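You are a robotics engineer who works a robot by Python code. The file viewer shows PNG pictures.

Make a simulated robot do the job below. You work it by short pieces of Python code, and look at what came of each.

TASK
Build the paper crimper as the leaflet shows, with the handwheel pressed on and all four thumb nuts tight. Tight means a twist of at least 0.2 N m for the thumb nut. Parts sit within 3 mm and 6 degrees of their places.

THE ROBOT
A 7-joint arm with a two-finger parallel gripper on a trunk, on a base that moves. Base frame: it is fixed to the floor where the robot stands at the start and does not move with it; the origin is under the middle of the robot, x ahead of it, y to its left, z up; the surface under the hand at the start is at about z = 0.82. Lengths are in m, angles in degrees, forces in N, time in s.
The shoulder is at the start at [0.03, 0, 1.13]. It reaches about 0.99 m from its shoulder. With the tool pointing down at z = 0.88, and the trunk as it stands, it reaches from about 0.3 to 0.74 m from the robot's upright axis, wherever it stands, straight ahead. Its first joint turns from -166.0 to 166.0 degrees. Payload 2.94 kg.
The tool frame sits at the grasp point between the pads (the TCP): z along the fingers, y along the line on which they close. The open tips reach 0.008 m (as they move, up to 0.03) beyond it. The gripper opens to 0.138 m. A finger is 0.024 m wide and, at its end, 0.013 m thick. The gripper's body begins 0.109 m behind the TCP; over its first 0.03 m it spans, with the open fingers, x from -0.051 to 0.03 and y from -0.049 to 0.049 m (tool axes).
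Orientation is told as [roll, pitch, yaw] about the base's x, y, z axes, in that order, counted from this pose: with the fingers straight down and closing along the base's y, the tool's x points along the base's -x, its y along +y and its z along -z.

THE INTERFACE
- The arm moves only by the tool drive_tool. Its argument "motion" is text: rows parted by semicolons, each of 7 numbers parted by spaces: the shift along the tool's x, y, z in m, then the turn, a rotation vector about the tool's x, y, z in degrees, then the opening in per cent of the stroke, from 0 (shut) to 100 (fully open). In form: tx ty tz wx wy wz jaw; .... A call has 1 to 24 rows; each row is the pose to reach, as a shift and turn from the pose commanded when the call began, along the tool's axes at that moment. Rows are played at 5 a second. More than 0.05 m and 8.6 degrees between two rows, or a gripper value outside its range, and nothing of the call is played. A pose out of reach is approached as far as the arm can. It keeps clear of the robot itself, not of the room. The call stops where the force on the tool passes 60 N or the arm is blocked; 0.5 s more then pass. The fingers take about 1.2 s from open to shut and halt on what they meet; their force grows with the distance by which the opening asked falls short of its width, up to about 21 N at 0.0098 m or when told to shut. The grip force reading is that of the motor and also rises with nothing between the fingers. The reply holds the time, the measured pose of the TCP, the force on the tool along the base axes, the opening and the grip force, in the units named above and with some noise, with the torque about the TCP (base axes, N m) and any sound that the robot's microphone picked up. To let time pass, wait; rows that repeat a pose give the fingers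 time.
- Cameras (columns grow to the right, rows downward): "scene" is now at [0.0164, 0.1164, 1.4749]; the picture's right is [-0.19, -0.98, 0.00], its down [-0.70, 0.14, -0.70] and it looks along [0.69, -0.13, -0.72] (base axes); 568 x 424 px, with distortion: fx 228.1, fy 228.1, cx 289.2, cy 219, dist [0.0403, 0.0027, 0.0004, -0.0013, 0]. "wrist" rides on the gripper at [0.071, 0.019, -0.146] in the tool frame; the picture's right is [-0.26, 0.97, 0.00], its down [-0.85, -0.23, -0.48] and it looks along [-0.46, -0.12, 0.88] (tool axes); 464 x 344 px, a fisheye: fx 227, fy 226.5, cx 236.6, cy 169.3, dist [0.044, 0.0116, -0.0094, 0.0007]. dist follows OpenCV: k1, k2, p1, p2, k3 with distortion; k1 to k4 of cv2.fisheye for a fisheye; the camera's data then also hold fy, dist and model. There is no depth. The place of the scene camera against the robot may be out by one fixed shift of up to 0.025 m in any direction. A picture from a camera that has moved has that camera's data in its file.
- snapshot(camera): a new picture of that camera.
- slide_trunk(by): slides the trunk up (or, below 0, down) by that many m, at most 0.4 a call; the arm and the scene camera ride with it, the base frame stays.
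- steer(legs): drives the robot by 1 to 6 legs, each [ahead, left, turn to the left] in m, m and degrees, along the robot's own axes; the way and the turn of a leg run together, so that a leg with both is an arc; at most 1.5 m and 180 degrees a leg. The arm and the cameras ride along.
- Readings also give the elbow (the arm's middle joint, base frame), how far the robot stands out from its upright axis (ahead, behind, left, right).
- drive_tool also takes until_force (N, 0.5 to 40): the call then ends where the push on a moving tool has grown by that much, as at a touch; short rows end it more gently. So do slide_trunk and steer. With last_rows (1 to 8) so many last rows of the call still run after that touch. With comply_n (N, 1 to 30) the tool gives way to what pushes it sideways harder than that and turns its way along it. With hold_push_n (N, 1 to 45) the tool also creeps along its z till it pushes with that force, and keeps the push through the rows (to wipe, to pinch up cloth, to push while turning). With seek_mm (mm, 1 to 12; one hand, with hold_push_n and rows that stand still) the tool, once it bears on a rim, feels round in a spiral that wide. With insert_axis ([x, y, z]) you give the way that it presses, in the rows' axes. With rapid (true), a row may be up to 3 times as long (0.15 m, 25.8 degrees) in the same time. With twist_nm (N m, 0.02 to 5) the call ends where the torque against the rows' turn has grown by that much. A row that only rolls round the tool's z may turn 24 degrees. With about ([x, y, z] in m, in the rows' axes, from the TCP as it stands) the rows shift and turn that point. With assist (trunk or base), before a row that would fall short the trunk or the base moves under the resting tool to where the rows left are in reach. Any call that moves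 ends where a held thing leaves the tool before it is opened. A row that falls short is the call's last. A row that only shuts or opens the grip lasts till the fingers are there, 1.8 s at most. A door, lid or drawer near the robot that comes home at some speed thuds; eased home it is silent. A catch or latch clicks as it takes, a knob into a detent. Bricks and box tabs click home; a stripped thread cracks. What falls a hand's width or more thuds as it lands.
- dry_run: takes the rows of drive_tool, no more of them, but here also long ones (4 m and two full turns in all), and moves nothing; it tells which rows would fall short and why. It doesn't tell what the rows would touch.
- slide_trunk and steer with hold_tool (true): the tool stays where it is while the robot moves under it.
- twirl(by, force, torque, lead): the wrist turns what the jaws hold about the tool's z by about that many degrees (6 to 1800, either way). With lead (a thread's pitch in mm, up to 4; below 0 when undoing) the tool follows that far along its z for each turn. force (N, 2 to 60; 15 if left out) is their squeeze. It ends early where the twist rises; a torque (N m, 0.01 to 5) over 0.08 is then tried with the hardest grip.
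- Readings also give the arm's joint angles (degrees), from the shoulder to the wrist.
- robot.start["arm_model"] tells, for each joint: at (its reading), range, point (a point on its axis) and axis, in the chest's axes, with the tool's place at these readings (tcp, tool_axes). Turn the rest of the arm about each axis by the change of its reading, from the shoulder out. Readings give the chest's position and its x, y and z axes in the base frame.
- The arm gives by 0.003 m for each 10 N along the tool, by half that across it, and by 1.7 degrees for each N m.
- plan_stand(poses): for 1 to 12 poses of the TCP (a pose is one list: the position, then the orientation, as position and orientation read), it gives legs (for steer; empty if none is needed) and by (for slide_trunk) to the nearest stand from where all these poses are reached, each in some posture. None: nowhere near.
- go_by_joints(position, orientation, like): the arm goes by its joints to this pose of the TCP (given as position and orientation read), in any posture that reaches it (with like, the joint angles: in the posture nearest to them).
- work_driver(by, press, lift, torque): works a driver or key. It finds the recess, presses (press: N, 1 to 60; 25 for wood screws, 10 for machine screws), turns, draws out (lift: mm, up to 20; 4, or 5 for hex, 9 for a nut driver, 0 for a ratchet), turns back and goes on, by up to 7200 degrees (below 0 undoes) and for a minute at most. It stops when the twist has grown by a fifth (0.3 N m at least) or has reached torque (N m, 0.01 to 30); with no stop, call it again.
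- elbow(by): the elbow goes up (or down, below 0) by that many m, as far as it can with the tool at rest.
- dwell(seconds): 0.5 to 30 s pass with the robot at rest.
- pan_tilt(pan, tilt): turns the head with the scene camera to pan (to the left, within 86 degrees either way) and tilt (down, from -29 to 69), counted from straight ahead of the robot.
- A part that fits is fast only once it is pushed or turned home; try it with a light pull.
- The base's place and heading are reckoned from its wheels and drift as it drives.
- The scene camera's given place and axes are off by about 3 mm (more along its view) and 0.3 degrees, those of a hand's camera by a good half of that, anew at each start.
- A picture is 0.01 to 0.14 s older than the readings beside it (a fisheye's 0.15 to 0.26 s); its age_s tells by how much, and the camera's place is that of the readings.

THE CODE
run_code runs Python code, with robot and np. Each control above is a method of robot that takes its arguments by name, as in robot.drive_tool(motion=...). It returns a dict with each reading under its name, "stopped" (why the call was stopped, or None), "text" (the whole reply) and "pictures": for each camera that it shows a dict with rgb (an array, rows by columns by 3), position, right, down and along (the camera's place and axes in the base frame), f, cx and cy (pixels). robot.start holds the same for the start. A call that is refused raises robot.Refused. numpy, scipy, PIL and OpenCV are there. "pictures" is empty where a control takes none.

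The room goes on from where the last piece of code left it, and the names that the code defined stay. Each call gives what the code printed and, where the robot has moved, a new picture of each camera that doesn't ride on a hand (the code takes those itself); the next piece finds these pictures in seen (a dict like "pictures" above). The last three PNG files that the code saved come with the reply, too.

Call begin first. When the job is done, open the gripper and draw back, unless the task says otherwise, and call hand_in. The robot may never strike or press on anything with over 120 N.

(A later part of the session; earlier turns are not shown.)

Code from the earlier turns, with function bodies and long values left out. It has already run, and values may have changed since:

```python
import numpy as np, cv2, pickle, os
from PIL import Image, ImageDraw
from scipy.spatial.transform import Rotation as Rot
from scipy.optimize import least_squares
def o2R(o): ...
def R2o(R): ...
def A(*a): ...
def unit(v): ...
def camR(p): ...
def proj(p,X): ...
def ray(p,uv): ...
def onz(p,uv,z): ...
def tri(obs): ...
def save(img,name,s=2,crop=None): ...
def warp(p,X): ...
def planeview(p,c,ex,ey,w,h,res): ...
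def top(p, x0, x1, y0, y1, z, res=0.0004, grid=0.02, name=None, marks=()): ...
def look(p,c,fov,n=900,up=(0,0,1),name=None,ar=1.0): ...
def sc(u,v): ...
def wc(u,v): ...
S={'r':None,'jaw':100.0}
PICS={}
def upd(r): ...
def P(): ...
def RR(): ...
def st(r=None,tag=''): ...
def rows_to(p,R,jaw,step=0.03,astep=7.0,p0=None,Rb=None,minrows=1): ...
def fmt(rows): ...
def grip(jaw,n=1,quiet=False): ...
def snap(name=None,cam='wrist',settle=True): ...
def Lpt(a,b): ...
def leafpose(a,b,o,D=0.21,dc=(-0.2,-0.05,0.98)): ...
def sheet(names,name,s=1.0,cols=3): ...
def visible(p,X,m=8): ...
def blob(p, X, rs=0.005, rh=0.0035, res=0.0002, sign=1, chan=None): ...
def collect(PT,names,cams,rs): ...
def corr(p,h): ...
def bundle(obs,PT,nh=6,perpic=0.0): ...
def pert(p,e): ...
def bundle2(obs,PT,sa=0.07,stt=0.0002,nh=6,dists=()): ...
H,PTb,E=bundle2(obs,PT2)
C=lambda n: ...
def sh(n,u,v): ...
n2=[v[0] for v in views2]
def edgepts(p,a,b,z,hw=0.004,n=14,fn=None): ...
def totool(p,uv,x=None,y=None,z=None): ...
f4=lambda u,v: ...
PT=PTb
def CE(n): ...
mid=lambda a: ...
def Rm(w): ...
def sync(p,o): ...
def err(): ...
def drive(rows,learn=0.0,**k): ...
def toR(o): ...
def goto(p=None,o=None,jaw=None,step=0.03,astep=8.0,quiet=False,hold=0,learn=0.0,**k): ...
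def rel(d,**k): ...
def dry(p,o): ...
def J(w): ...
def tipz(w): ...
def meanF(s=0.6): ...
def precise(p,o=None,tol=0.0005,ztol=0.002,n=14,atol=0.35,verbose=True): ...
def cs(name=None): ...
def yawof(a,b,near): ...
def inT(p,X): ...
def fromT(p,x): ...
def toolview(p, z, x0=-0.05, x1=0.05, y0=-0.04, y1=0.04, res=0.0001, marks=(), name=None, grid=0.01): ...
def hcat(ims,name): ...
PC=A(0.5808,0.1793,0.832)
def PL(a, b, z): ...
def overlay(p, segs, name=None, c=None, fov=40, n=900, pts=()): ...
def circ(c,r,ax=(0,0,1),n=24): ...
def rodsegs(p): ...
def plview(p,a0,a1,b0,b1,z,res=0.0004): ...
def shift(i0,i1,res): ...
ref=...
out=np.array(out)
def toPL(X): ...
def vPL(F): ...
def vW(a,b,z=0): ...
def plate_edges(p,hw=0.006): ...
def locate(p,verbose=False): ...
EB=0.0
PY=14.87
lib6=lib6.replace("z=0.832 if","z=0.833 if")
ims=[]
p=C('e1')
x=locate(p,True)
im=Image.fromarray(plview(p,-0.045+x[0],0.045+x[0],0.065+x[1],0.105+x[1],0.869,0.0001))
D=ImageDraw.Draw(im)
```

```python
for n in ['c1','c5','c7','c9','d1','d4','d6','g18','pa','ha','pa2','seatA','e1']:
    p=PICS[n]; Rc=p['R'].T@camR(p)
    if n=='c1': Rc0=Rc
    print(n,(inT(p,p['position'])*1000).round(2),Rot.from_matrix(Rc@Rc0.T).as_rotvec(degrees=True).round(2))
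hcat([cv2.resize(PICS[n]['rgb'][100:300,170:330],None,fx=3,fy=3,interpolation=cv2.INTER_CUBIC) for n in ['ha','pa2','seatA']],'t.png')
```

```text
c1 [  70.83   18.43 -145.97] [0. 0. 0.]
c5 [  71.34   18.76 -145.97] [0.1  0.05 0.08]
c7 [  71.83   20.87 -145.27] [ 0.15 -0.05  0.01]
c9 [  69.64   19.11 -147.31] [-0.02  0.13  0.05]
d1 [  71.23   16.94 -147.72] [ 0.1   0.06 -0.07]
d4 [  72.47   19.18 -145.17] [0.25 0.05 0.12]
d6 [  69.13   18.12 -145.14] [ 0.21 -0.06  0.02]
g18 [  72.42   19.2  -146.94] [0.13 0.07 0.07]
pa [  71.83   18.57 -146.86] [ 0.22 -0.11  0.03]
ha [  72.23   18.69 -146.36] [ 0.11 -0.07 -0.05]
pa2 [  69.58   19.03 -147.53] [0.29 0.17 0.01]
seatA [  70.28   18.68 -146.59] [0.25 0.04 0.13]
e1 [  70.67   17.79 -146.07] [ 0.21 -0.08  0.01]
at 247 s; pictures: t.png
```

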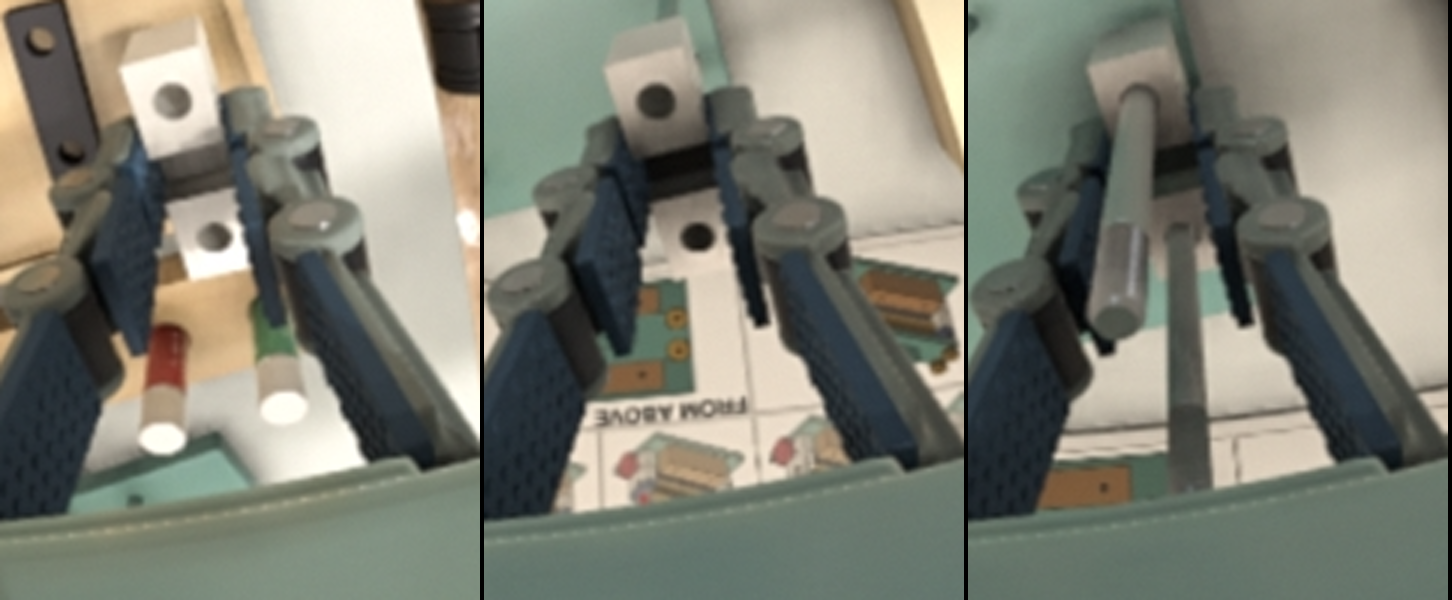

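```python
allp=[p for n,p in PICS.items() if 'tcp' in p]
CT=np.mean([inT(p,p['position']) for p in allp],0); CRm=Rot.from_matrix([p['R'].T@camR(p) for p in allp]).mean().as_matrix()
print(len(allp),CT,CRm.T)
def fixp(p):
    q=dict(p); q['R']=camR(p)@CRm.T; q['tcp']=np.array(p['position'])-q['R']@CT; q['rtcp']=p['tcp']; return q
def C(n): return corr(fixp(PICS[n]),H)
def cs(name=None): return corr(fixp(snap(name)),H)
for n,zt in [('ha',0.0097),('pa2',0.0097)]:
    p=C(n); print(n,[(inT(p,blob(p,fromT(p,[x,0,zt]),0.003,0.004)['X'])*1000).round(2) for x in (0.02,-0.02)])
for n in ['pa2','seatA']:
    p=C(n); x=locate(p); print(n,(toPL(p['tcp'])-x[:2]-A(0,0.085))*1000)
out=[]
for da,db in [(0,0)]+[(i*0.7,0) for i in (1,2,3,4,3,2,1,0,-1,-2,-3)]+[(0,i*0.7) for i in (0,1,2,3,4,3,2,1,0,-1,-2,-3)]:
    goto(PL(0.02+da/1000,0.0+db/1000,1.0),quiet=True)
    p=cs(); x=locate(p)
    rd=(toPL(P())-A(0.02,0))*1000; cm=(toPL(p['tcp'])-A(0.02,0))*1000; tr=cm-x[:2]*1000
    out.append(np.r_[da,db,rd,cm,tr,(P()[2]-1)*1000,(p['tcp'][2]-1)*1000,x[3]*310])
out=np.array(out); print('cmd a b | read a b | cam a b | true a b | z'); print(out.round(1))
print('true-read',(out[:,6:8]-out[:,2:4]).std(0),'true-cam',(out[:,6:8]-out[:,4:6]).std(0),'true-cmd',(out[:,6:8]-out[:,:2]).std(0),(out[:,6:8]-out[:,:2]).mean(0))
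```

```text
40 [ 0.071   0.0186 -0.146 ] [[-0.262   0.9651 -0.0004]
 [-0.8485 -0.2306 -0.4764]
 [-0.4598 -0.1245  0.8792]]
ha [array([19.08, -0.48,  9.7 ]), array([-20.19,  -0.63,   9.7 ])]
pa2 [array([18.54, -0.69,  9.7 ]), array([-20.29,  -0.88,   9.7 ])]
pa2 [1.3783 0.2649]
seatA [-0.7327  1.5227]
cmd a b | read a b | cam a b | true a b | z
[[ 0.   0.   1.1  0.2  0.   0.6 -0.3  0.3  0.6  1.   0.5]
 [ 0.7  0.   1.2 -0.1 -0.  -0.9  1.  -0.6 -0.7 -0.7 -0.3]
 [ 1.4  0.   1.2 -0.1  0.1 -1.   1.  -0.6 -0.7 -0.7 -0.6]
 [ 2.1  0.   2.8 -0.2  3.2 -0.9  2.4 -0.3  0.  -0.  -0. ]
 [ 2.8  0.   3.5  0.9  3.7 -0.8  3.  -0.1  0.3  0.2  0. ]
 [ 2.1  0.   3.2  0.2  2.1 -0.6  2.3  0.   1.2  0.4  0.2]
 [ 1.4  0.   0.7  0.5  1.5  0.   1.   0.2  1.   0.6  0.3]
 [ 0.7  0.   0.7  0.5  1.6 -0.   0.9  0.1  1.   0.6  0.4]
 [ 0.   0.   1.2  0.5 -0.8 -0.8 -0.6 -0.1  0.4  0.7  0.6]
 [-0.7  0.  -1.8  0.  -0.8  1.5 -1.5  0.3  1.6 -0.3 -0.3]
 [-1.4  0.  -1.7 -1.1 -1.5 -0.7 -1.1 -1.3 -0.2 -0.8 -0.7]
 [-2.1  0.  -1.6 -0.8 -2.4 -0.1 -2.6  0.   1.5  0.5  0.3]
 [ 0.   0.  -1.6 -0.3 -0.6 -0.3 -0.5 -0.1  0.4  0.8  0.7]
 [ 0.   0.7  0.1  1.8 -0.  -0.2  0.  -0.   0.9  1.   0.8]
 [ 0.   1.4  0.2  2.4  0.9 -0.1  0.   1.3  1.3  1.3  0.7]
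 [ 0.   2.1  0.2  2.4  0.9 -0.2 -0.   1.3  1.3  1.3  0.7]
 [ 0.   2.8  1.1  3.6  0.7  1.1  0.6  2.1  0.9 -0.6 -0.8]
 [ 0.   2.1  1.1  3.6  0.7  1.   0.5  2.1  0.9 -0.5 -0.6]
 [ 0.   1.4 -0.   2.  -0.1 -0.6  0.3  1.2  0.4  0.6  0.2]
 [ 0.   0.7 -0.1  0.7  0.4 -2.   0.3  0.2  0.3  0.2 -0.1]
 [ 0.   0.  -0.   0.8  0.4 -1.9  0.2  0.3  0.3  0.2 -0. ]
 [ 0.  -0.7  0.  -0.9  0.1 -0.9 -0.2 -0.5  0.6  1.3  0.9]
 [ 0.  -1.4  0.  -0.9  0.1 -0.9 -0.2 -0.5  0.6  1.3  1.1]
 [ 0.  -2.1  1.  -2.  -0.6 -2.3  0.2 -1.6  0.9  1.   0.6]]
true-read [0.6389 0.6626] true-cam [0.534  0.7864] true-cmd [0.3753 0.4678] [-0.0063 -0.1395]
at 270 s; pictures: scene
```

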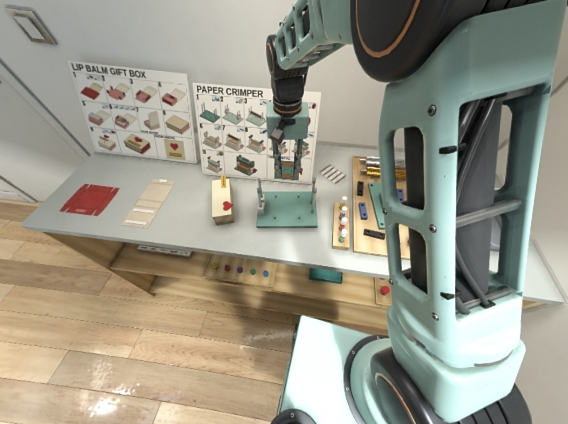

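```python
lib7=r'''
def overlay(p,segs,name=None,c=None,fov=40,n=900):
    d=unit(np.array(c)-p['position']); up=-p['R'][:,0]; ex=unit(np.cross(d,up)); ey=np.cross(d,ex)
    w=2*np.tan(np.radians(fov/2)); im=planeview(p,p['position']+d,ex,ey,w,w,w/n)
    I=Image.fromarray(im); D=ImageDraw.Draw(I,'RGBA')
    def pr(X):
        v=np.array(X)-p['position']; v=v/(v@d); return ((v@ex+w/2)/w*n-.5,(v@ey+w/2)/w*n-.5)
    for s in segs: D.line([pr(X) for X in s],fill=(255,0,255,160),width=1)
    if name: I.save(name)
    return np.array(I)
def inhand(p,zt,pts,rh=0.0042,rs=0.003):
    out=[]
    for x,y in pts:
        b=blob(p,fromT(p,[x,y,zt]),rs,rh)
        out.append(inT(p,b['X'])[:2]); print('  hole',(out[-1]*1000).round(2),'dia',round(b['dia']*1000,1),'con',round(b['con']))
    return np.array(out)
def align(a,b,z,yaw,off,tol=0.00035,n=5,yawfix=False):
    # off: the part's centre in the tool frame (x,y); puts it over plate point (a,b)
    R=o2R([0,0,yaw]); o3=R@A(off[0],off[1],0)
    t=PL(a,b,z)-o3*A(1,1,0); t0=t.copy(); y=yaw
    for i in range(n):
        goto(t,[0,0,y],quiet=True,step=0.02)
        p=cs('al'); x=locate(p)
        if x is None: print('no fix'); break
        c=toPL(p['tcp']+p['R']@A(off[0],off[1],0))-x[:2]; e=c-A(a,b)
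        ey=R2o(p['R'])[2]-np.degrees(x[2])-yaw
        print('  align',i,'err mm',(e*1000).round(2),'yaw err',round(ey,2),'cmd off',(vPL(t-t0)[:2]*1000).round(2),'tilt',R2o(p['R'])[:2].round(1))
        if np.linalg.norm(e)<tol and (not yawfix or abs(ey)<0.15): break
        if i<n-1:
            t=t-vW(*e)*0.9
            if yawfix and abs(ey)>0.1: y-=ey*0.9
    return t0,p
def down(z,step=0.004,f=6,xy=None):
    t=S['cp'].copy(); t[2]=z
    if xy is not None: t[:2]=xy[:2]
    r=goto(t,step=step,until_force=f,quiet=True)
    F=meanF(); print('  down',z,'at',P()[2],'F',vPL(F).round(1),'T',vPL(A(*S['r']['wrist_torque'])).round(2),'w',S['r']['gripper_width'],'STOP' if r['stopped'] else '')
    return r['stopped'],F
def slide(zs,step=0.004,f=6):
    for z in zs:
        s,F=down(z,step,f)
        if s: return False
        if np.hypot(F[0],F[1])>1.3:
            d=np.clip(F[:2]*0.00025,-0.0008,0.0008); rel([d[0],d[1],0],quiet=True); print('  eased',(vPL(np.r_[d,0])*1000).round(2))
    return True
'''
open('/workdir/lib7.py','w').write(lib7); exec(lib7)
def prepick(k1,k2,near,w,zh,across=False,rh=0.0042):
    m=(PT[k1]+PT[k2])/2; ya=yawof(PT[k1],PT[k2],near) if not across else yawof(PT[k1],PT[k2],near+90)-90
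    if S['cp'][2]<0.99: goto([S['cp'][0],S['cp'][1],1.0],quiet=True)
    goto([m[0],m[1],max(1.0,S['cp'][2]) if S['cp'][1]>0 else 0.98],[0,0,ya],jaw=J(w),quiet=True)
    goto([m[0],m[1],zh],quiet=True)
    p=cs('pre'); print('mid',m,'yaw',ya,'cam tcp-cmd',((p['tcp']-S['cp'])*1000).round(1))
    hs=[]
    for k in (k1,k2):
        b=blob(p,PT[k],0.003,rh); hs.append(inT(p,b['X'])); print(k,(hs[-1]*1000).round(1),round(b['dia']*1000,1))
    return m,ya,p,np.array(hs)
m,ya,p,hs=prepick('B1','B2',90,0.036,0.91)
i1=toolview(p,inT(p,m)[2],res=0.00015)
goto([m[0],m[1],0.872],step=0.01,until_force=5,quiet=True)
if not S['r']['stopped']:
    grip(0,2)
    rel([0,0,0.03],step=0.01,quiet=True)
    p=cs('hb'); hb=inhand(p,0.0097,[(0.02,0),(-0.02,0)])
    hcat([i1,toolview(p,0.0097,res=0.00015)],'t.png')
```

```text
mid [ 0.6336 -0.2461  0.8621] yaw 87.16157453513156 cam tcp-cmd [ 2.5 -1.5  1.3]
B1 [-20.3   2.4  49.1] 9.1
B2 [19.3  2.2 49.2] 9.2
grip t 277.6 p [0.6349, -0.2458, 0.8732] o [0.0, -0.1, 87.0] F [-0.5, -0.6, 0.1] T [0.01, 0.01, 0.02] w 0.0199 g 20.4 stop: None
   > mean force: [-0.1, -0.07, -0.19]
  hole [19.35 -0.19] dia 9.2 con 82
  hole [-19.87  -0.61] dia 9.1 con 133
at 279 s; pictures: scene, t.png
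```

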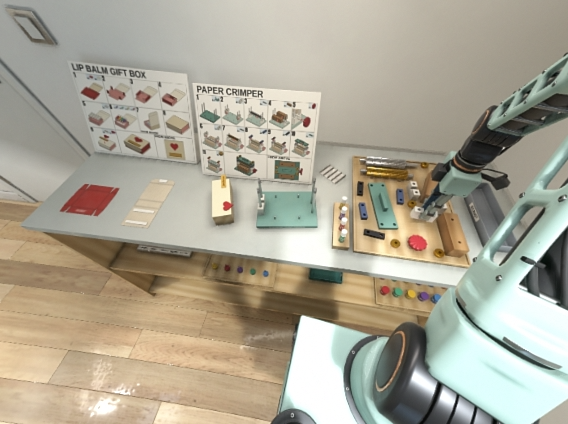

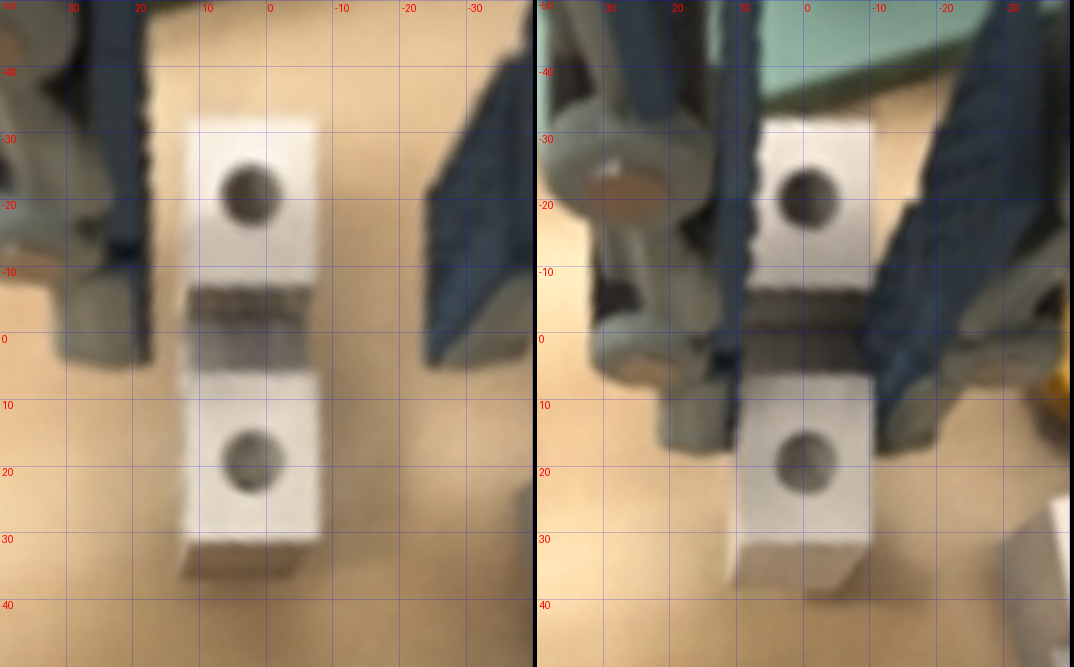

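```python
def travel(t,o,zs=1.035,jaw=None):
    c=S['cp']
    if c[2]<zs-0.002: goto([c[0],c[1],zs],quiet=True,learn=0.15)
    goto([t[0],t[1],zs],o,quiet=True,learn=0.15,jaw=jaw); print('travel err',err())
off=hb.mean(0)+A(0,-0.0003)
travel(PL(0,-0.085,0),[0,0,PY])
t0,p=align(0,-0.085,1.006,PY,off)
s,F=down(0.993,0.001,3.5)
if not s:
    ok=slide([0.984,0.975,0.95,0.92,0.885])
    if ok: down(0.872,0.001,4)
p=cs(); overlay(p,rodsegs(p),'t.png',PL(-0.01,-0.075,0.87),60,700);
```

```text
travel err (array([-0.0963,  3.0204,  0.68  ]), array([-0.    ,  0.    , -0.2295]))
  align 0 err mm [-0.9   0.97] yaw err -0.1 cmd off [0. 0.] tilt [-0.  -0.1]
  align 1 err mm [ 0.45 -0.1 ] yaw err -0.07 cmd off [ 0.81 -0.88] tilt [0. 0.]
  align 2 err mm [ 0.4  -0.05] yaw err -0.07 cmd off [ 0.4  -0.78] tilt [0. 0.]
  align 3 err mm [-0.72 -1.62] yaw err -0.1 cmd off [ 0.05 -0.74] tilt [ 0. -0.]
  align 4 err mm [0.63 0.5 ] yaw err -0.08 cmd off [0.69 0.72] tilt [-0.   0.1]
  down 0.993 at 0.9931 F [-0.2 -0.2 -0.7] T [-0.01  0.    0.  ] w 0.0199 
  down 0.984 at 0.9848 F [ 0.1 -0.2 -0.3] T [-0.01 -0.01  0.  ] w 0.0199 
 t 295.8 p [0.6032, 0.098, 0.98] o [0.0, 0.0, 14.8] F [-0.5, 0.4, -0.6] T [0.01, 0.01, 0.0] w 0.0199 g 21.0 stop: stopped in row 3: the force on the tool changed by as much as was asked; the commanded pose now lies on the row's line, as far along as the tool got
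  down 0.975 at 0.9802 F [ 0.2  0.3 -0.9] T [0.02 0.05 0.01] w 0.0199 STOP
at 297 s; pictures: scene, t.png
```

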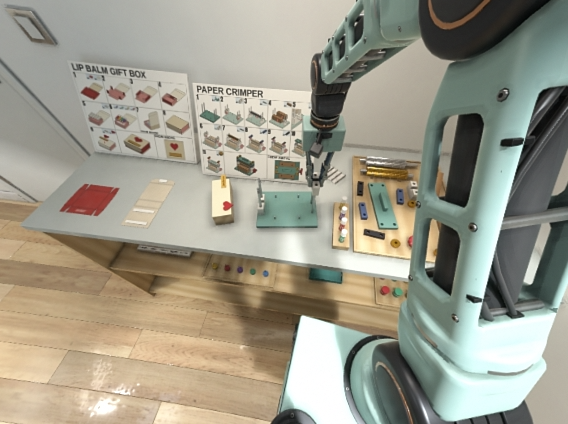

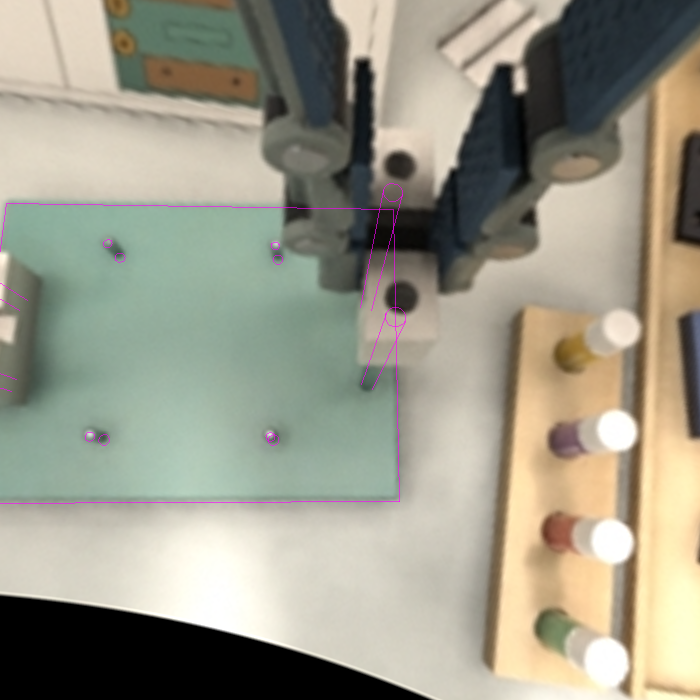

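```python
def where(a,b,off,p=None):
    p=p or cs(); x=locate(p)
    e=toPL(p['tcp']+p['R']@A(off[0],off[1],0))-x[:2]-A(a,b)
    print('  where',(e*1000).round(2),'yaw',round(R2o(p['R'])[2]-np.degrees(x[2])-PY,2),'z',p['tcp'][2].round(4)); return e
e=where(0,-0.085,off,p)
rel([0,0,0.002],quiet=True)
e=where(0,-0.085,off)
rel(-vW(*e),quiet=True)
e=where(0,-0.085,off)
s,F=down(0.972,0.001,4)
e=where(0,-0.085,off)
```

```text
where [ 0.32 -0.13] yaw -0.08 z 0.9796
  where [0.35 0.07] yaw -0.06 z 0.9817
  where [0.35 0.06] yaw -0.04 z 0.9816
  down 0.972 at 0.9722 F [-0.2 -0.  -0.6] T [ 0.01  0.02 -0.04] w 0.0199 
  where [ 0.54 -0.04] yaw -0.05 z 0.9718
at 302 s; pictures: scene
```

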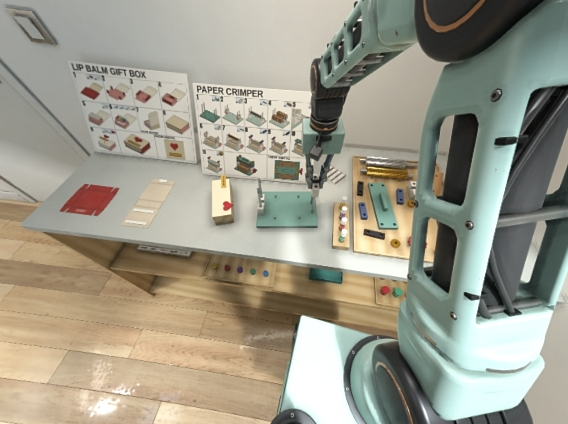

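```python
ok=slide([0.95,0.92,0.885])
if ok:
    s,F=down(0.872,0.001,4)
    e=where(0,-0.085,off)
    if s and P()[2]<0.882:
        grip(J(0.034),2,quiet=True)
        goto([S['cp'][0],S['cp'][1],1.0],step=0.02,quiet=True)
        p=cs('e2'); i1=overlay(p,rodsegs(p),None,PL(0,-0.05,0.86),50,600)
        travel([0.80,-0.13,0],[0,0,0],zs=1.0,jaw=100)
        goto([0.85,-0.14,0.93],[0,0,0],quiet=True); p=cs('r1')
        goto([0.84,-0.14,0.94],[0,0,90],quiet=True); p=cs('r2')
        goto([0.84,-0.16,0.94],[0,0,-85],quiet=True); p=cs('r3')
        st()
        Image.fromarray(i1).save('t.png')
        sheet(['r1','r2','r3'],'sh.png')
        hcat([top(C(n),0.78,0.94,-0.31,-0.01,0.846,0.0003,0.02).transpose(1,0,2) for n in ('r1','r2','r3')],'x.png')
```

```text
down 0.95 at 0.9498 F [-0.4  0.3 -0.5] T [-0.03  0.01  0.03] w 0.0199 
  down 0.92 at 0.9181 F [ 0.1  0.1 -0.5] T [0.03 0.   0.02] w 0.0199 
  down 0.885 at 0.8848 F [ 0.2 -0.2 -0.8] T [-0.03  0.01  0.  ] w 0.0199 
 t 312.1 p [0.6031, 0.0977, 0.8798] o [0.0, 0.0, 14.8] F [-1.0, 0.0, 0.0] T [0.04, -0.03, 0.0] w 0.0199 g 21.4 stop: stopped in row 8: the force on the tool changed by as much as was asked; the commanded pose now lies on the row's line, as far along as the tool got
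  down 0.872 at 0.8798 F [0.3 0.1 0.4] T [-0.    0.03  0.  ] w 0.0199 STOP
  where [-0.55 -0.04] yaw 0.04 z 0.8808
travel err (array([-1.275, -1.275, -2.805]), array([0.0849, 0.0851, 0.1699]))
 t 329.2 p [0.841, -0.1598, 0.9414] o [0.1, 0.0, -84.8] F [0.1, -0.4, -0.1] T [-0.01, 0.0, 0.01] w 0.1383 g 0.0 stop: None
   > mean force: [0.14, 0.3, -0.12]
at 329 s; pictures: scene, t.png, sh.png, x.png
```

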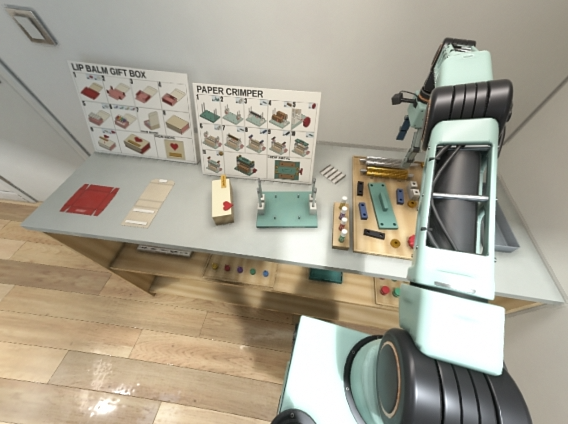

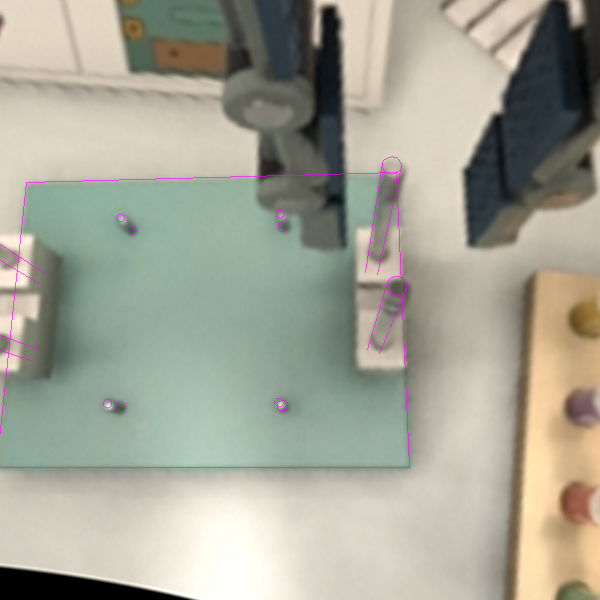

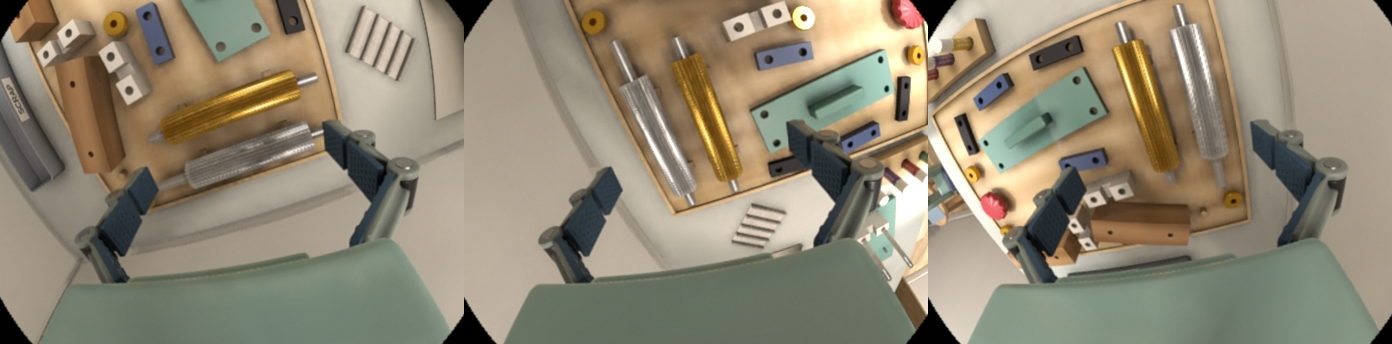

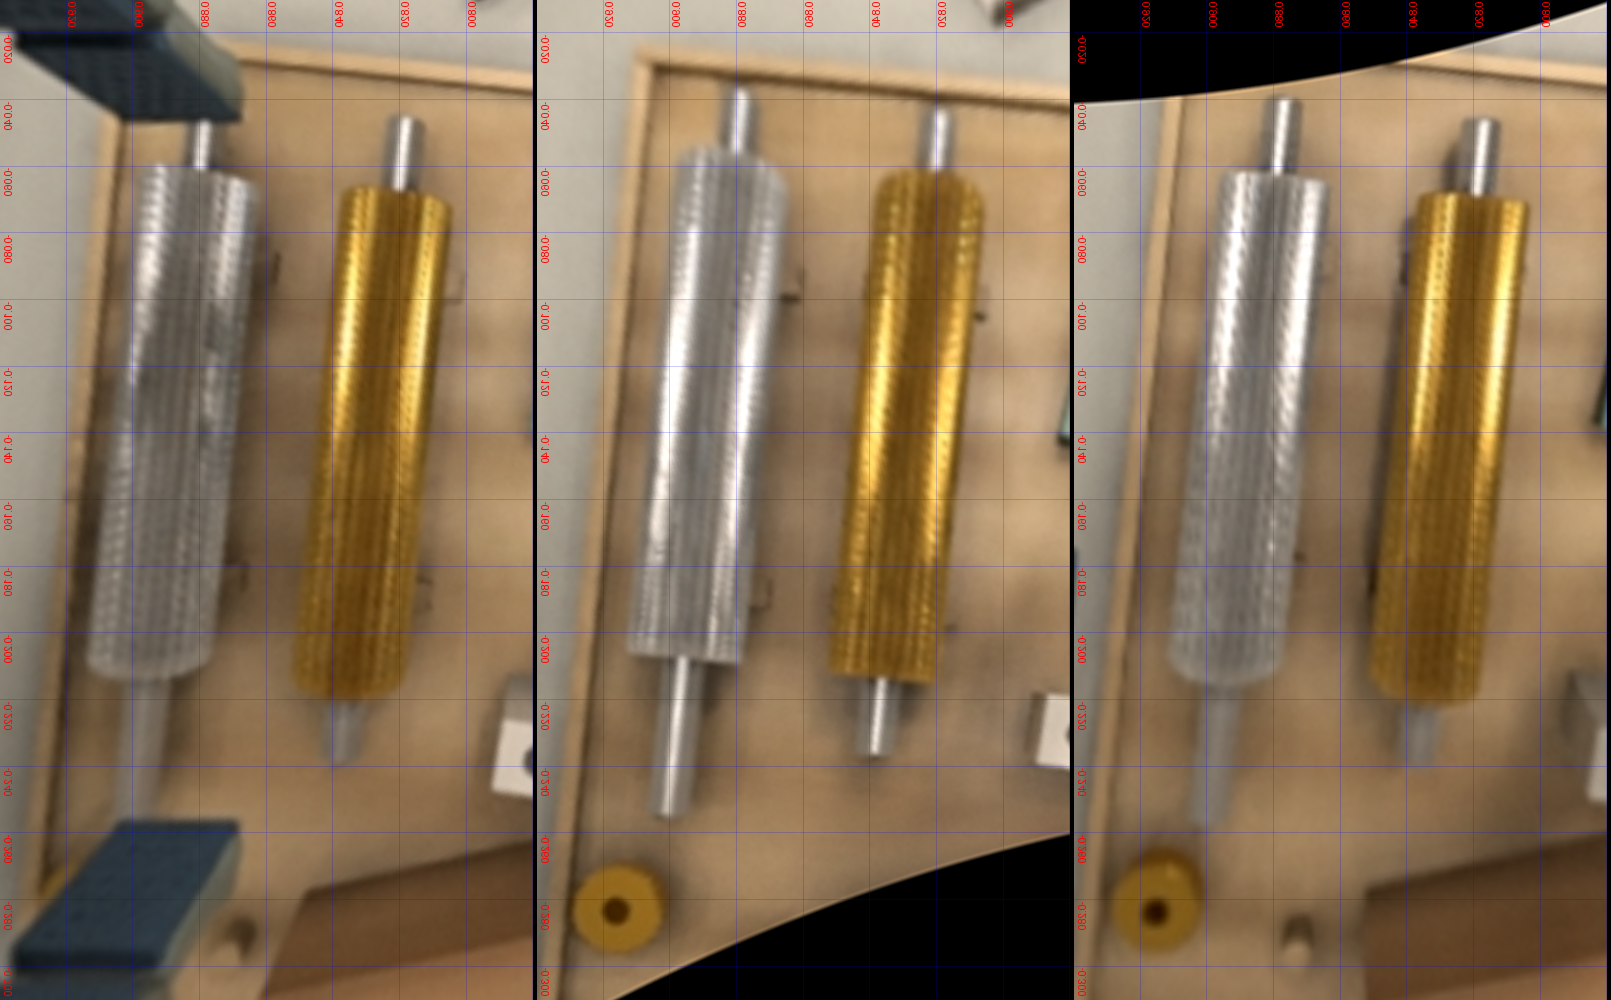

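```python
def rollview(p,c,yaw,z,L=0.26,W=0.07,res=0.0002,marks=()):
    e=A(np.cos(np.radians(yaw)),np.sin(np.radians(yaw)),0); nrm=A(-e[1],e[0],0)
    im=planeview(p,[c[0],c[1],z],e,-nrm,L,W,res); I=Image.fromarray(im); D=ImageDraw.Draw(I,'RGBA')
    for s in np.arange(-0.12,0.121,0.02):
        u=(s+L/2)/res-.5; D.line([(u,0),(u,12)],fill=(255,0,0,255)); D.text((u+2,0),'%.0f'%(s*1000),fill=(255,0,0,255))
    for (s0,s1,r) in marks:
        D.rectangle([(s0+L/2)/res-.5,(W/2-r)/res-.5,(s1+L/2)/res-.5,(W/2+r)/res-.5],outline=(255,0,255,140))
    return np.array(I)
SV=A(0.8875,-0.1345,0.843); SY=-84.2
mk=[(-0.073,0.073,0.017),(-0.096,0.121,0.006)]
Image.fromarray(np.vstack([rollview(C(n),SV,SY,0.843,W=0.05,marks=mk) for n in ('r1','r2','r3','c4')])).save('x.png')
BR=A(0.829,-0.1405,0.843); BY=-84.2
mk=[(-0.073,0.073,0.017),(-0.096,0.096,0.006)]
Image.fromarray(np.vstack([rollview(C(n),BR,BY,0.843,W=0.05,marks=mk) for n in ('r1','r2','r3','c4')])).save('y.png')
hcat([look(C(n),[0.875,-0.29,0.83],22,450) for n in ('r1','r3','c5')],'z.png')
```

```text
at 329 s; pictures: x.png, y.png, z.png
```

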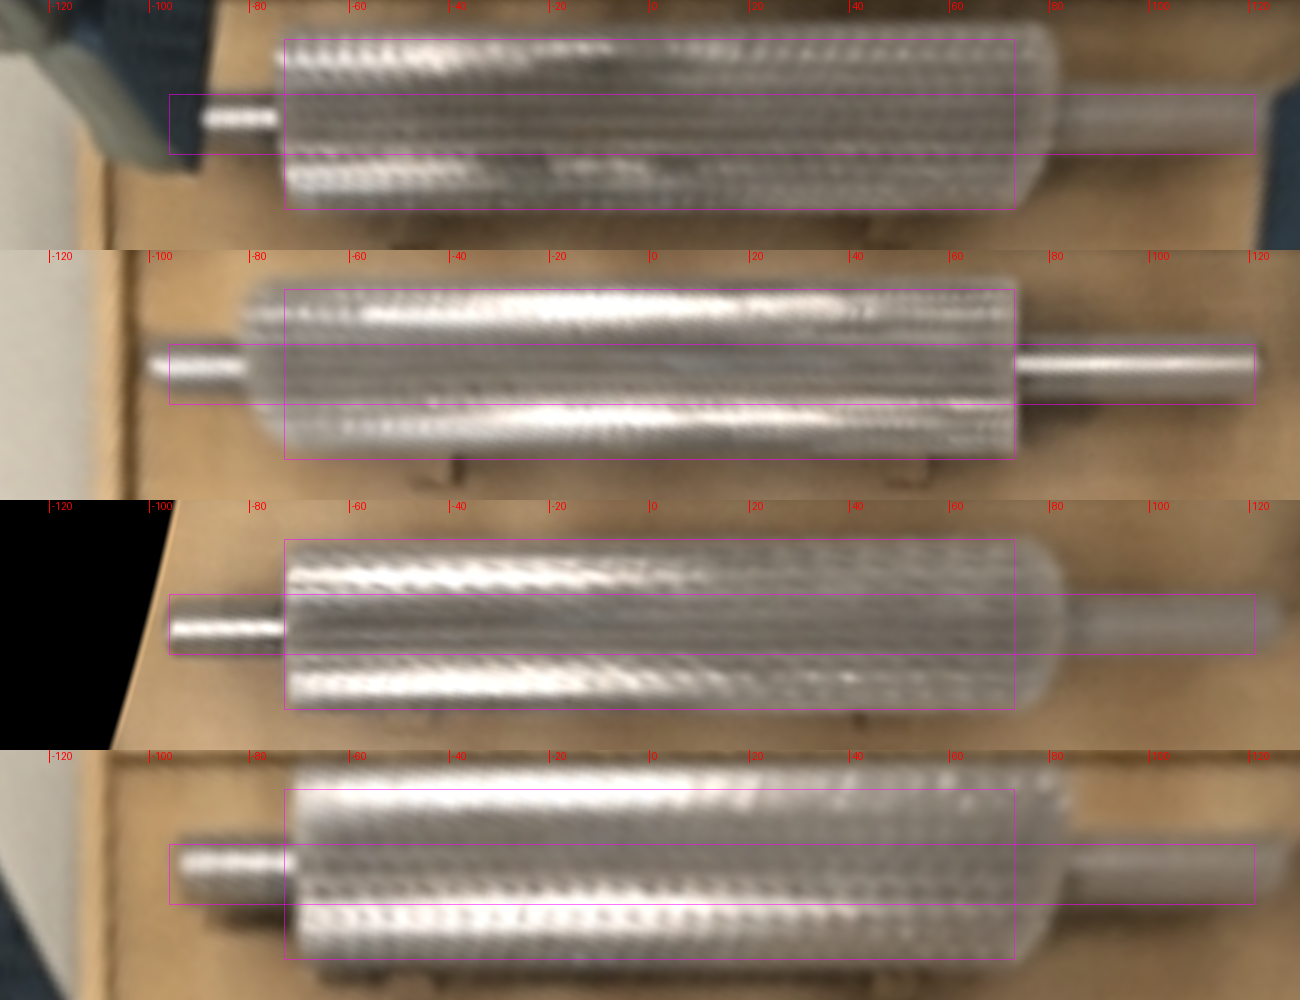

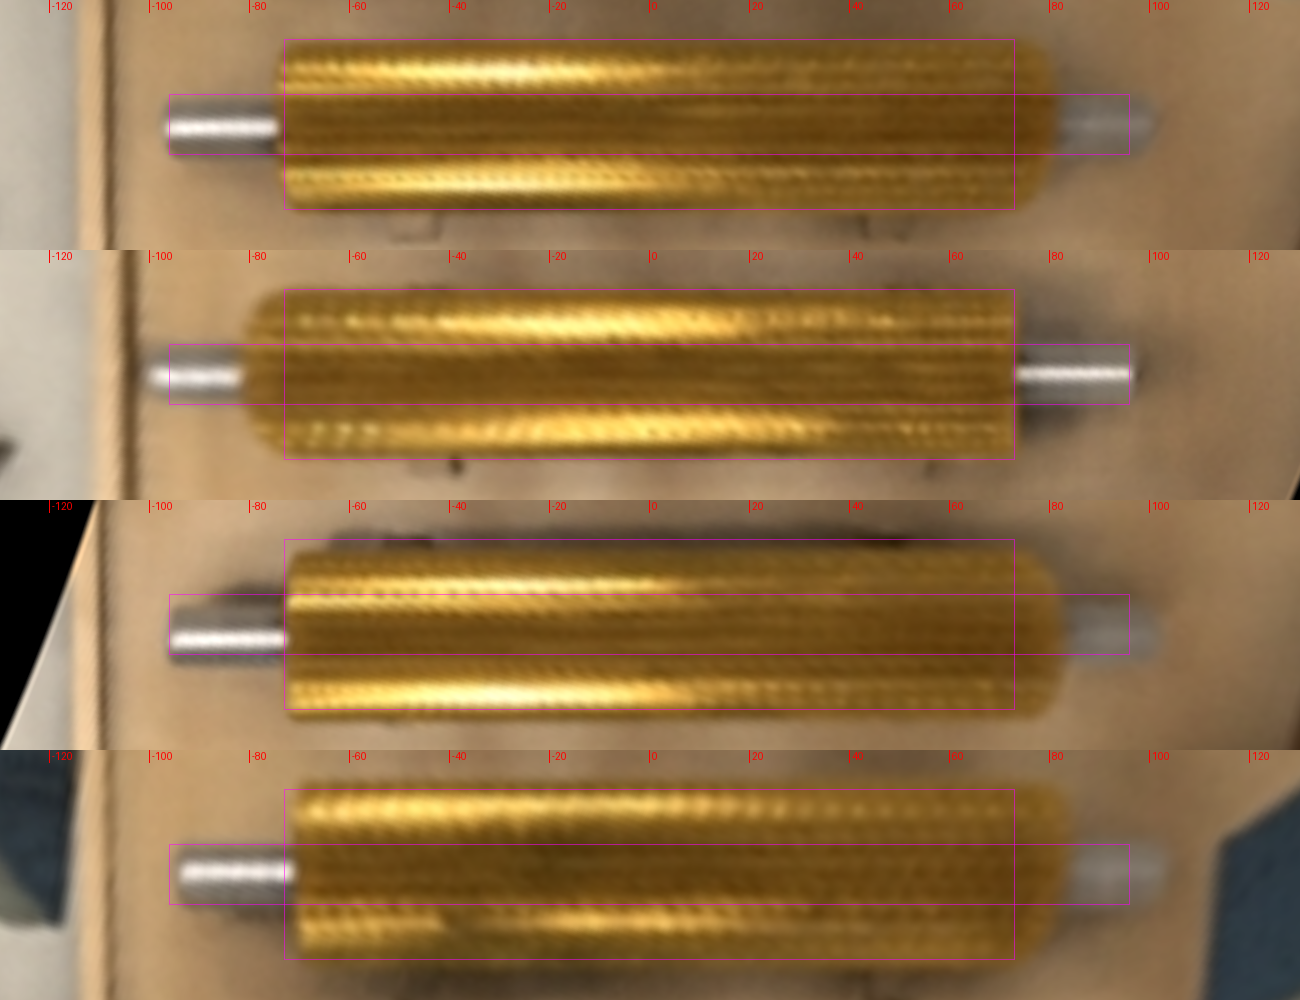

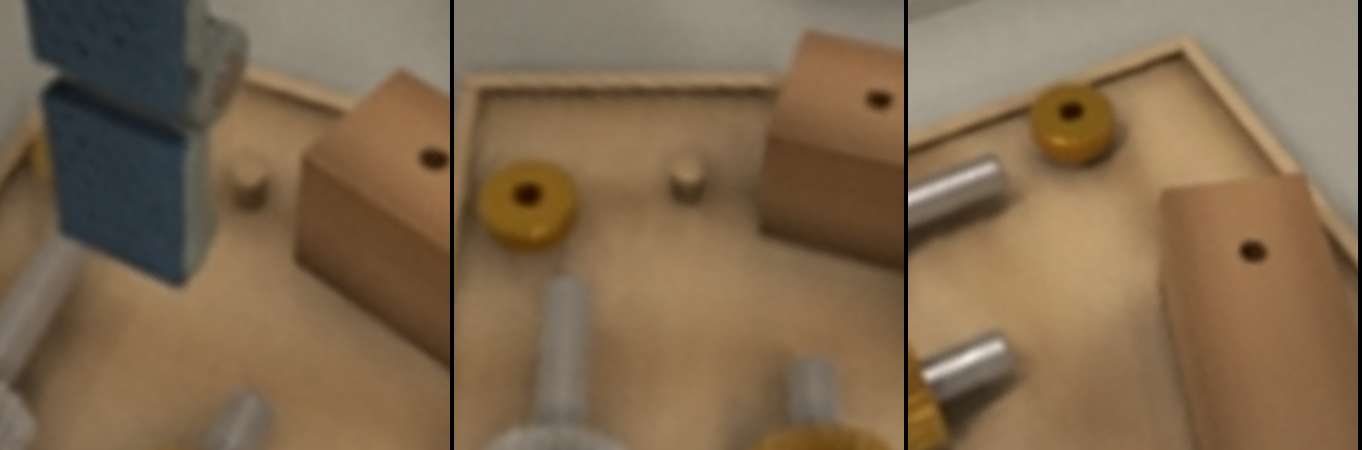

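```python
goto([0.84,-0.16,1.02],quiet=True)
goto([0.60,-0.10,1.04],[0,0,0],quiet=True,learn=0.15)
r0=S['r']; b0=r0['robot x, y, heading']
r=upd(robot.steer(legs=[[0.05,-0.07,0]])); print(r['text'])
b1=r['robot x, y, heading']
S['cp']=P(); S['cR']=RR()
views3=[('f1',[0.62,-0.2,0.96],[0,0,0]),('f2',[0.76,-0.2,0.96],[0,0,0]),('f3',[0.72,-0.16,0.96],[0,0,80]),('f4',[0.60,-0.2,0.96],[0,0,60]),('f5',[0.72,-0.2,0.96],[0,0,-80]),('f6',[0.60,-0.22,0.96],[0,0,-60])]
for n,t,o in views3:
    goto(t,o,quiet=True,learn=0.25); p=snap(n); print(n,np.r_[err()].round(1))
goto([0.6,-0.2,1.01],quiet=True,learn=0.2)
views4=[('f7',[0.60,0.10,1.01],[0,0,15]),('f8',[0.60,0.17,1.01],[0,0,15]),('f9',[0.59,0.24,1.01],[0,0,15]),('f10',[0.57,0.2,1.01],[0,0,100]),('f11',[0.57,0.15,1.01],[0,0,-70])]
for n,t,o in views4:
    goto(t,o,quiet=True,learn=0.2); p=snap(n); print(n,np.r_[err()].round(1)); locate(C(n),True)
```

```text
t: 337.0
position: [0.6382, -0.1501, 1.0426]
orientation: [0.2, 0.2, 0.1]
wrist_force: [0.0, -0.1, -0.2]
wrist_torque: [-0.01, 0.01, -0.01]
gripper_width: 0.1383
finger_force: 0.1
joint angles: [-5.6, 15.9, -5.4, 105.7, 1.9, 58.7, -0.7]
elbow: [0.3236, -0.15, 1.4681]
trunk travel left (down, up): [-0.351, 0.103]
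robot x, y, heading: [0.1613, -0.157, -0.3]
stands out: [0.528, 0.283, 0.283, 0.283]
chest position: [0.1607, -0.1573, 1.1307]
chest axes: [[1.0, -0.0004, 0.0], [0.0004, 1.0, 0.0], [0.0, 0.0, 1.0]]
head pan, tilt: [14.9, 54.9]
stops so far: 1
stopped in leg 1: the robot was blocked (the scanner: something stands in the base's way); the commanded pose is now the measured one
f1 [-0.9 -0.6  0.1  0.1  0.2  0.1]
f2 [ 0.1  0.2 -2.2 -0.1 -0.1  0.1]
f3 [ 0.5 -0.5  0.6 -0.1 -0.  -0.1]
f4 [ 0.2 -0.1 -0.1 -0.1 -0.1 -0.2]
f5 [ 0.5  0.4  0.2 -0.2  0.3  0. ]
f6 [-1.2  0.4 -0.8 -0.2 -0.2 -0.1]
f7 [-0.9 -0.1  0.6  0.   0.1 -0.1]
n [31, 23, 10, 7] shift mm [0.76 0.69] yaw 0.15 scale -0.0018 bias -0.04 rms 0.22
f8 [-0.7  2.1  0.7 -0.1  0.2  0.1]
n [31, 31, 8, 10] shift mm [ 0.79 -1.02] yaw 0.01 scale -0.0002 bias -0.03 rms 0.19
f9 [ 1.6 -1.3  1.  -0.1  0.1  0.2]
n [31, 31, 6, 10] shift mm [ 0.05 -0.81] yaw 0.01 scale 0.0014 bias -0.03 rms 0.13
f10 [-0.7  0.7 -0.7  0.3 -0.2  0.1]
n [31, 31, 10, 10] shift mm [ 0.8  -0.46] yaw 0.02 scale 0.0001 bias -0.0 rms 0.33
f11 [-1.4 -0.2  0.1  0.1  0.1  0.2]
n [31, 31, 10, 10] shift mm [0.23 0.3 ] yaw 0.01 scale -0.0004 bias 0.02 rms 0.13
at 367 s; pictures: scene
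```

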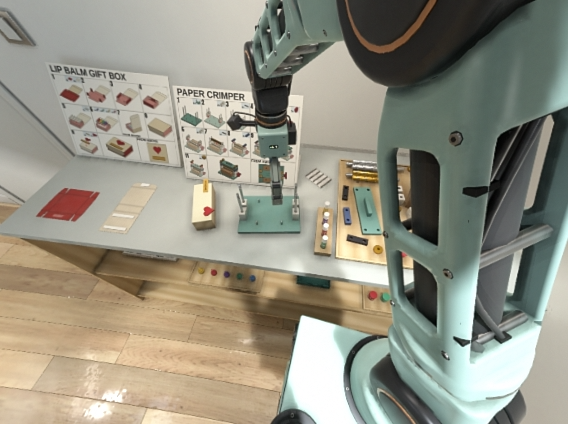

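```python
PC=PL(0.0005,-0.00026,0.833); PY=14.9
n3=[v[0] for v in views3]
PTn={k:v.copy() for k,v in PT.items() if k[0] not in 'AB'}
cams={n:C(n) for n in n3}
for it in range(2):
    ob=collect(PTn,n3,cams,0.003)
    for k in PTn:
        o=[(cams[n],uv) for kk,n,uv,d in ob if kk==k]
        if len(o)>1:
            f=lambda X: np.r_[np.concatenate([proj(p,X)[0]-uv for p,uv in o]),(X[2]-PT[k][2])*2000]
            PTn[k]=least_squares(f,PTn[k],loss='soft_l1',f_scale=1,x_scale=0.001).x
            if it: print(k,len(o),((PTn[k]-PT[k])*1000).round(1))
dT=np.median([PTn[k]-PT[k] for k in PTn],0); print(dT)
PT={k:PT[k]+dT*A(1,1,0) for k in PTn}
SV=A(0.8882,-0.135,0.845)+dT*A(1,1,0); BR=A(0.8285,-0.141,0.845)+dT*A(1,1,0)
dry(SV+A(0,0,0.022),[0,0,-84.2]); dry(SV+A(0,0,0.08),[0,0,-84.2])
top(C('f1'),0.48,0.78,-0.30,-0.03,0.836,0.0003,0.02,'t.png');
```

```text
C1 6 [ 0.9  0.3 -0.1]
C2 5 [ 0.7  0.1 -0.1]
D1 4 [ 0.8  0.6 -0.1]
D2 4 [ 0.9  0.6 -0.1]
T1 6 [ 0.6  0.4 -0.1]
T2 6 [ 0.7  0.5 -0.1]
T3 5 [ 0.4  0.5 -0.1]
T4 5 [ 0.4  0.3 -0.1]
U1 3 [1.1 0.6 0. ]
U2 3 [ 0.3  0.1 -0. ]
V1 4 [ 0.8  0.6 -0.1]
V2 5 [ 1.   0.2 -0.1]
N1 5 [ 0.4  0.2 -0. ]
N2 3 [ 0.4 -0.1 -0. ]
N3 6 [ 0.8  0.5 -0.1]
N4 2 [1.4 0.7 0. ]
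W1 4 [ 1.   0.2 -0. ]
W2 3 [ 0.5 -0.2 -0. ]
X1 4 [1.2 0.6 0. ]
X2 6 [ 0.9  0.4 -0.1]
[ 0.0008  0.0004 -0.0001]
every row is in reach
every row is in reach
at 367 s; pictures: scene, t.png
```

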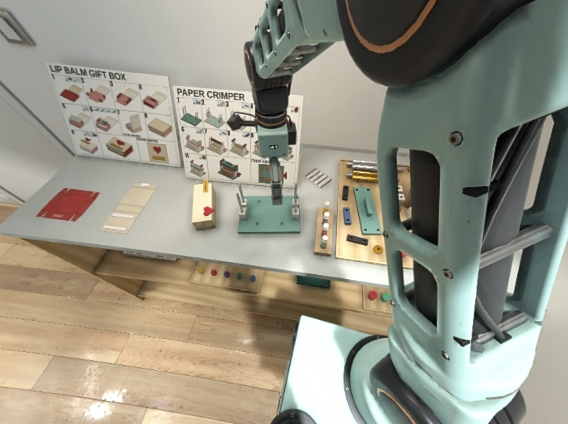

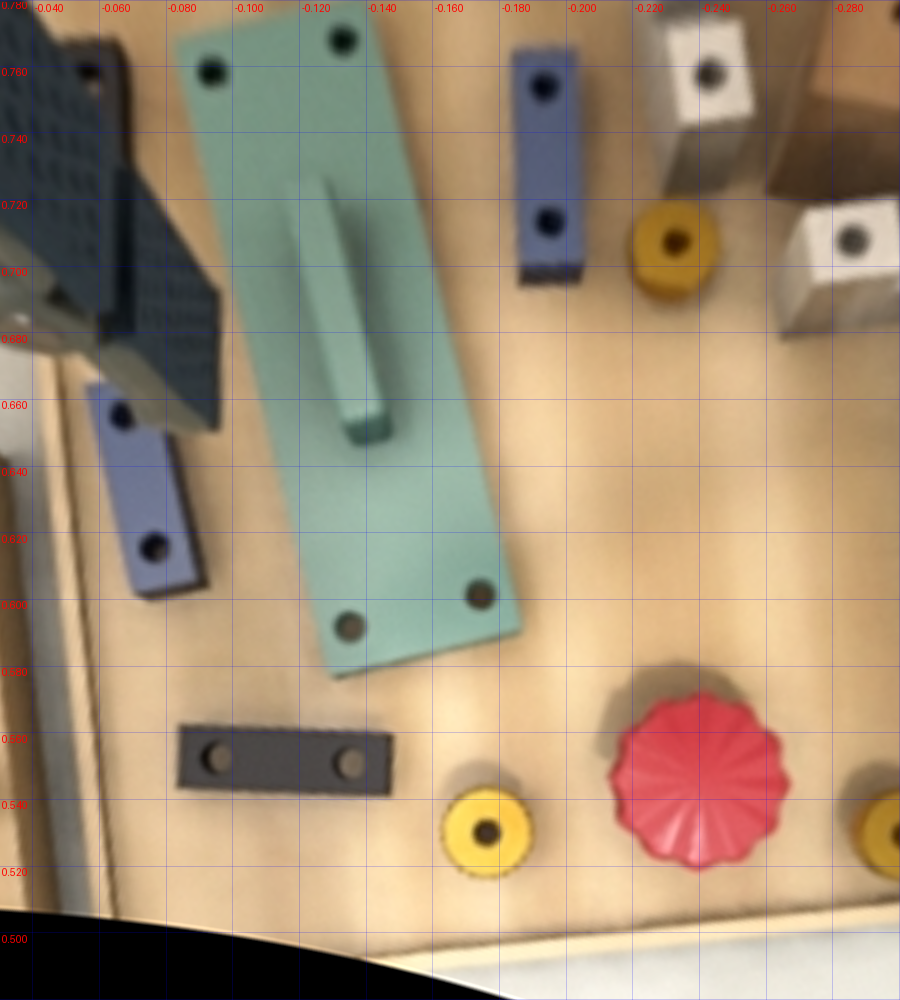

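```python
travel([0.75,-0.13,0],[0,0,30],zs=1.01,jaw=J(0.042))
goto([SV[0]-0.02,SV[1],0.95],[0,0,95.8],quiet=True,learn=0.2)
goto([SV[0],SV[1],0.905],quiet=True); st()
p=cs('r4')
zt=inT(p,SV)[2]; print(inT(p,SV),S['r']['joint angles'])
toolview(p,zt,-0.11,0.125,-0.07,0.05,0.0002,name='t.png');
```

```text
travel err (array([-0.255,  0.935,  0.935]), array([0.3253, 0.2864, 0.0846]))
 t 373.5 p [0.8867, -0.1355, 0.9023] o [0.0, -0.1, 95.6] F [0.4, 0.7, -0.5] T [-0.03, -0.03, -0.03] w 0.0417 g 0.1 stop: None
[-0.0022 -0.0021  0.0574] [2.5, 69.2, 14.8, 35.8, -14.3, 75.9, -89.4]
at 374 s; pictures: scene, t.png
```

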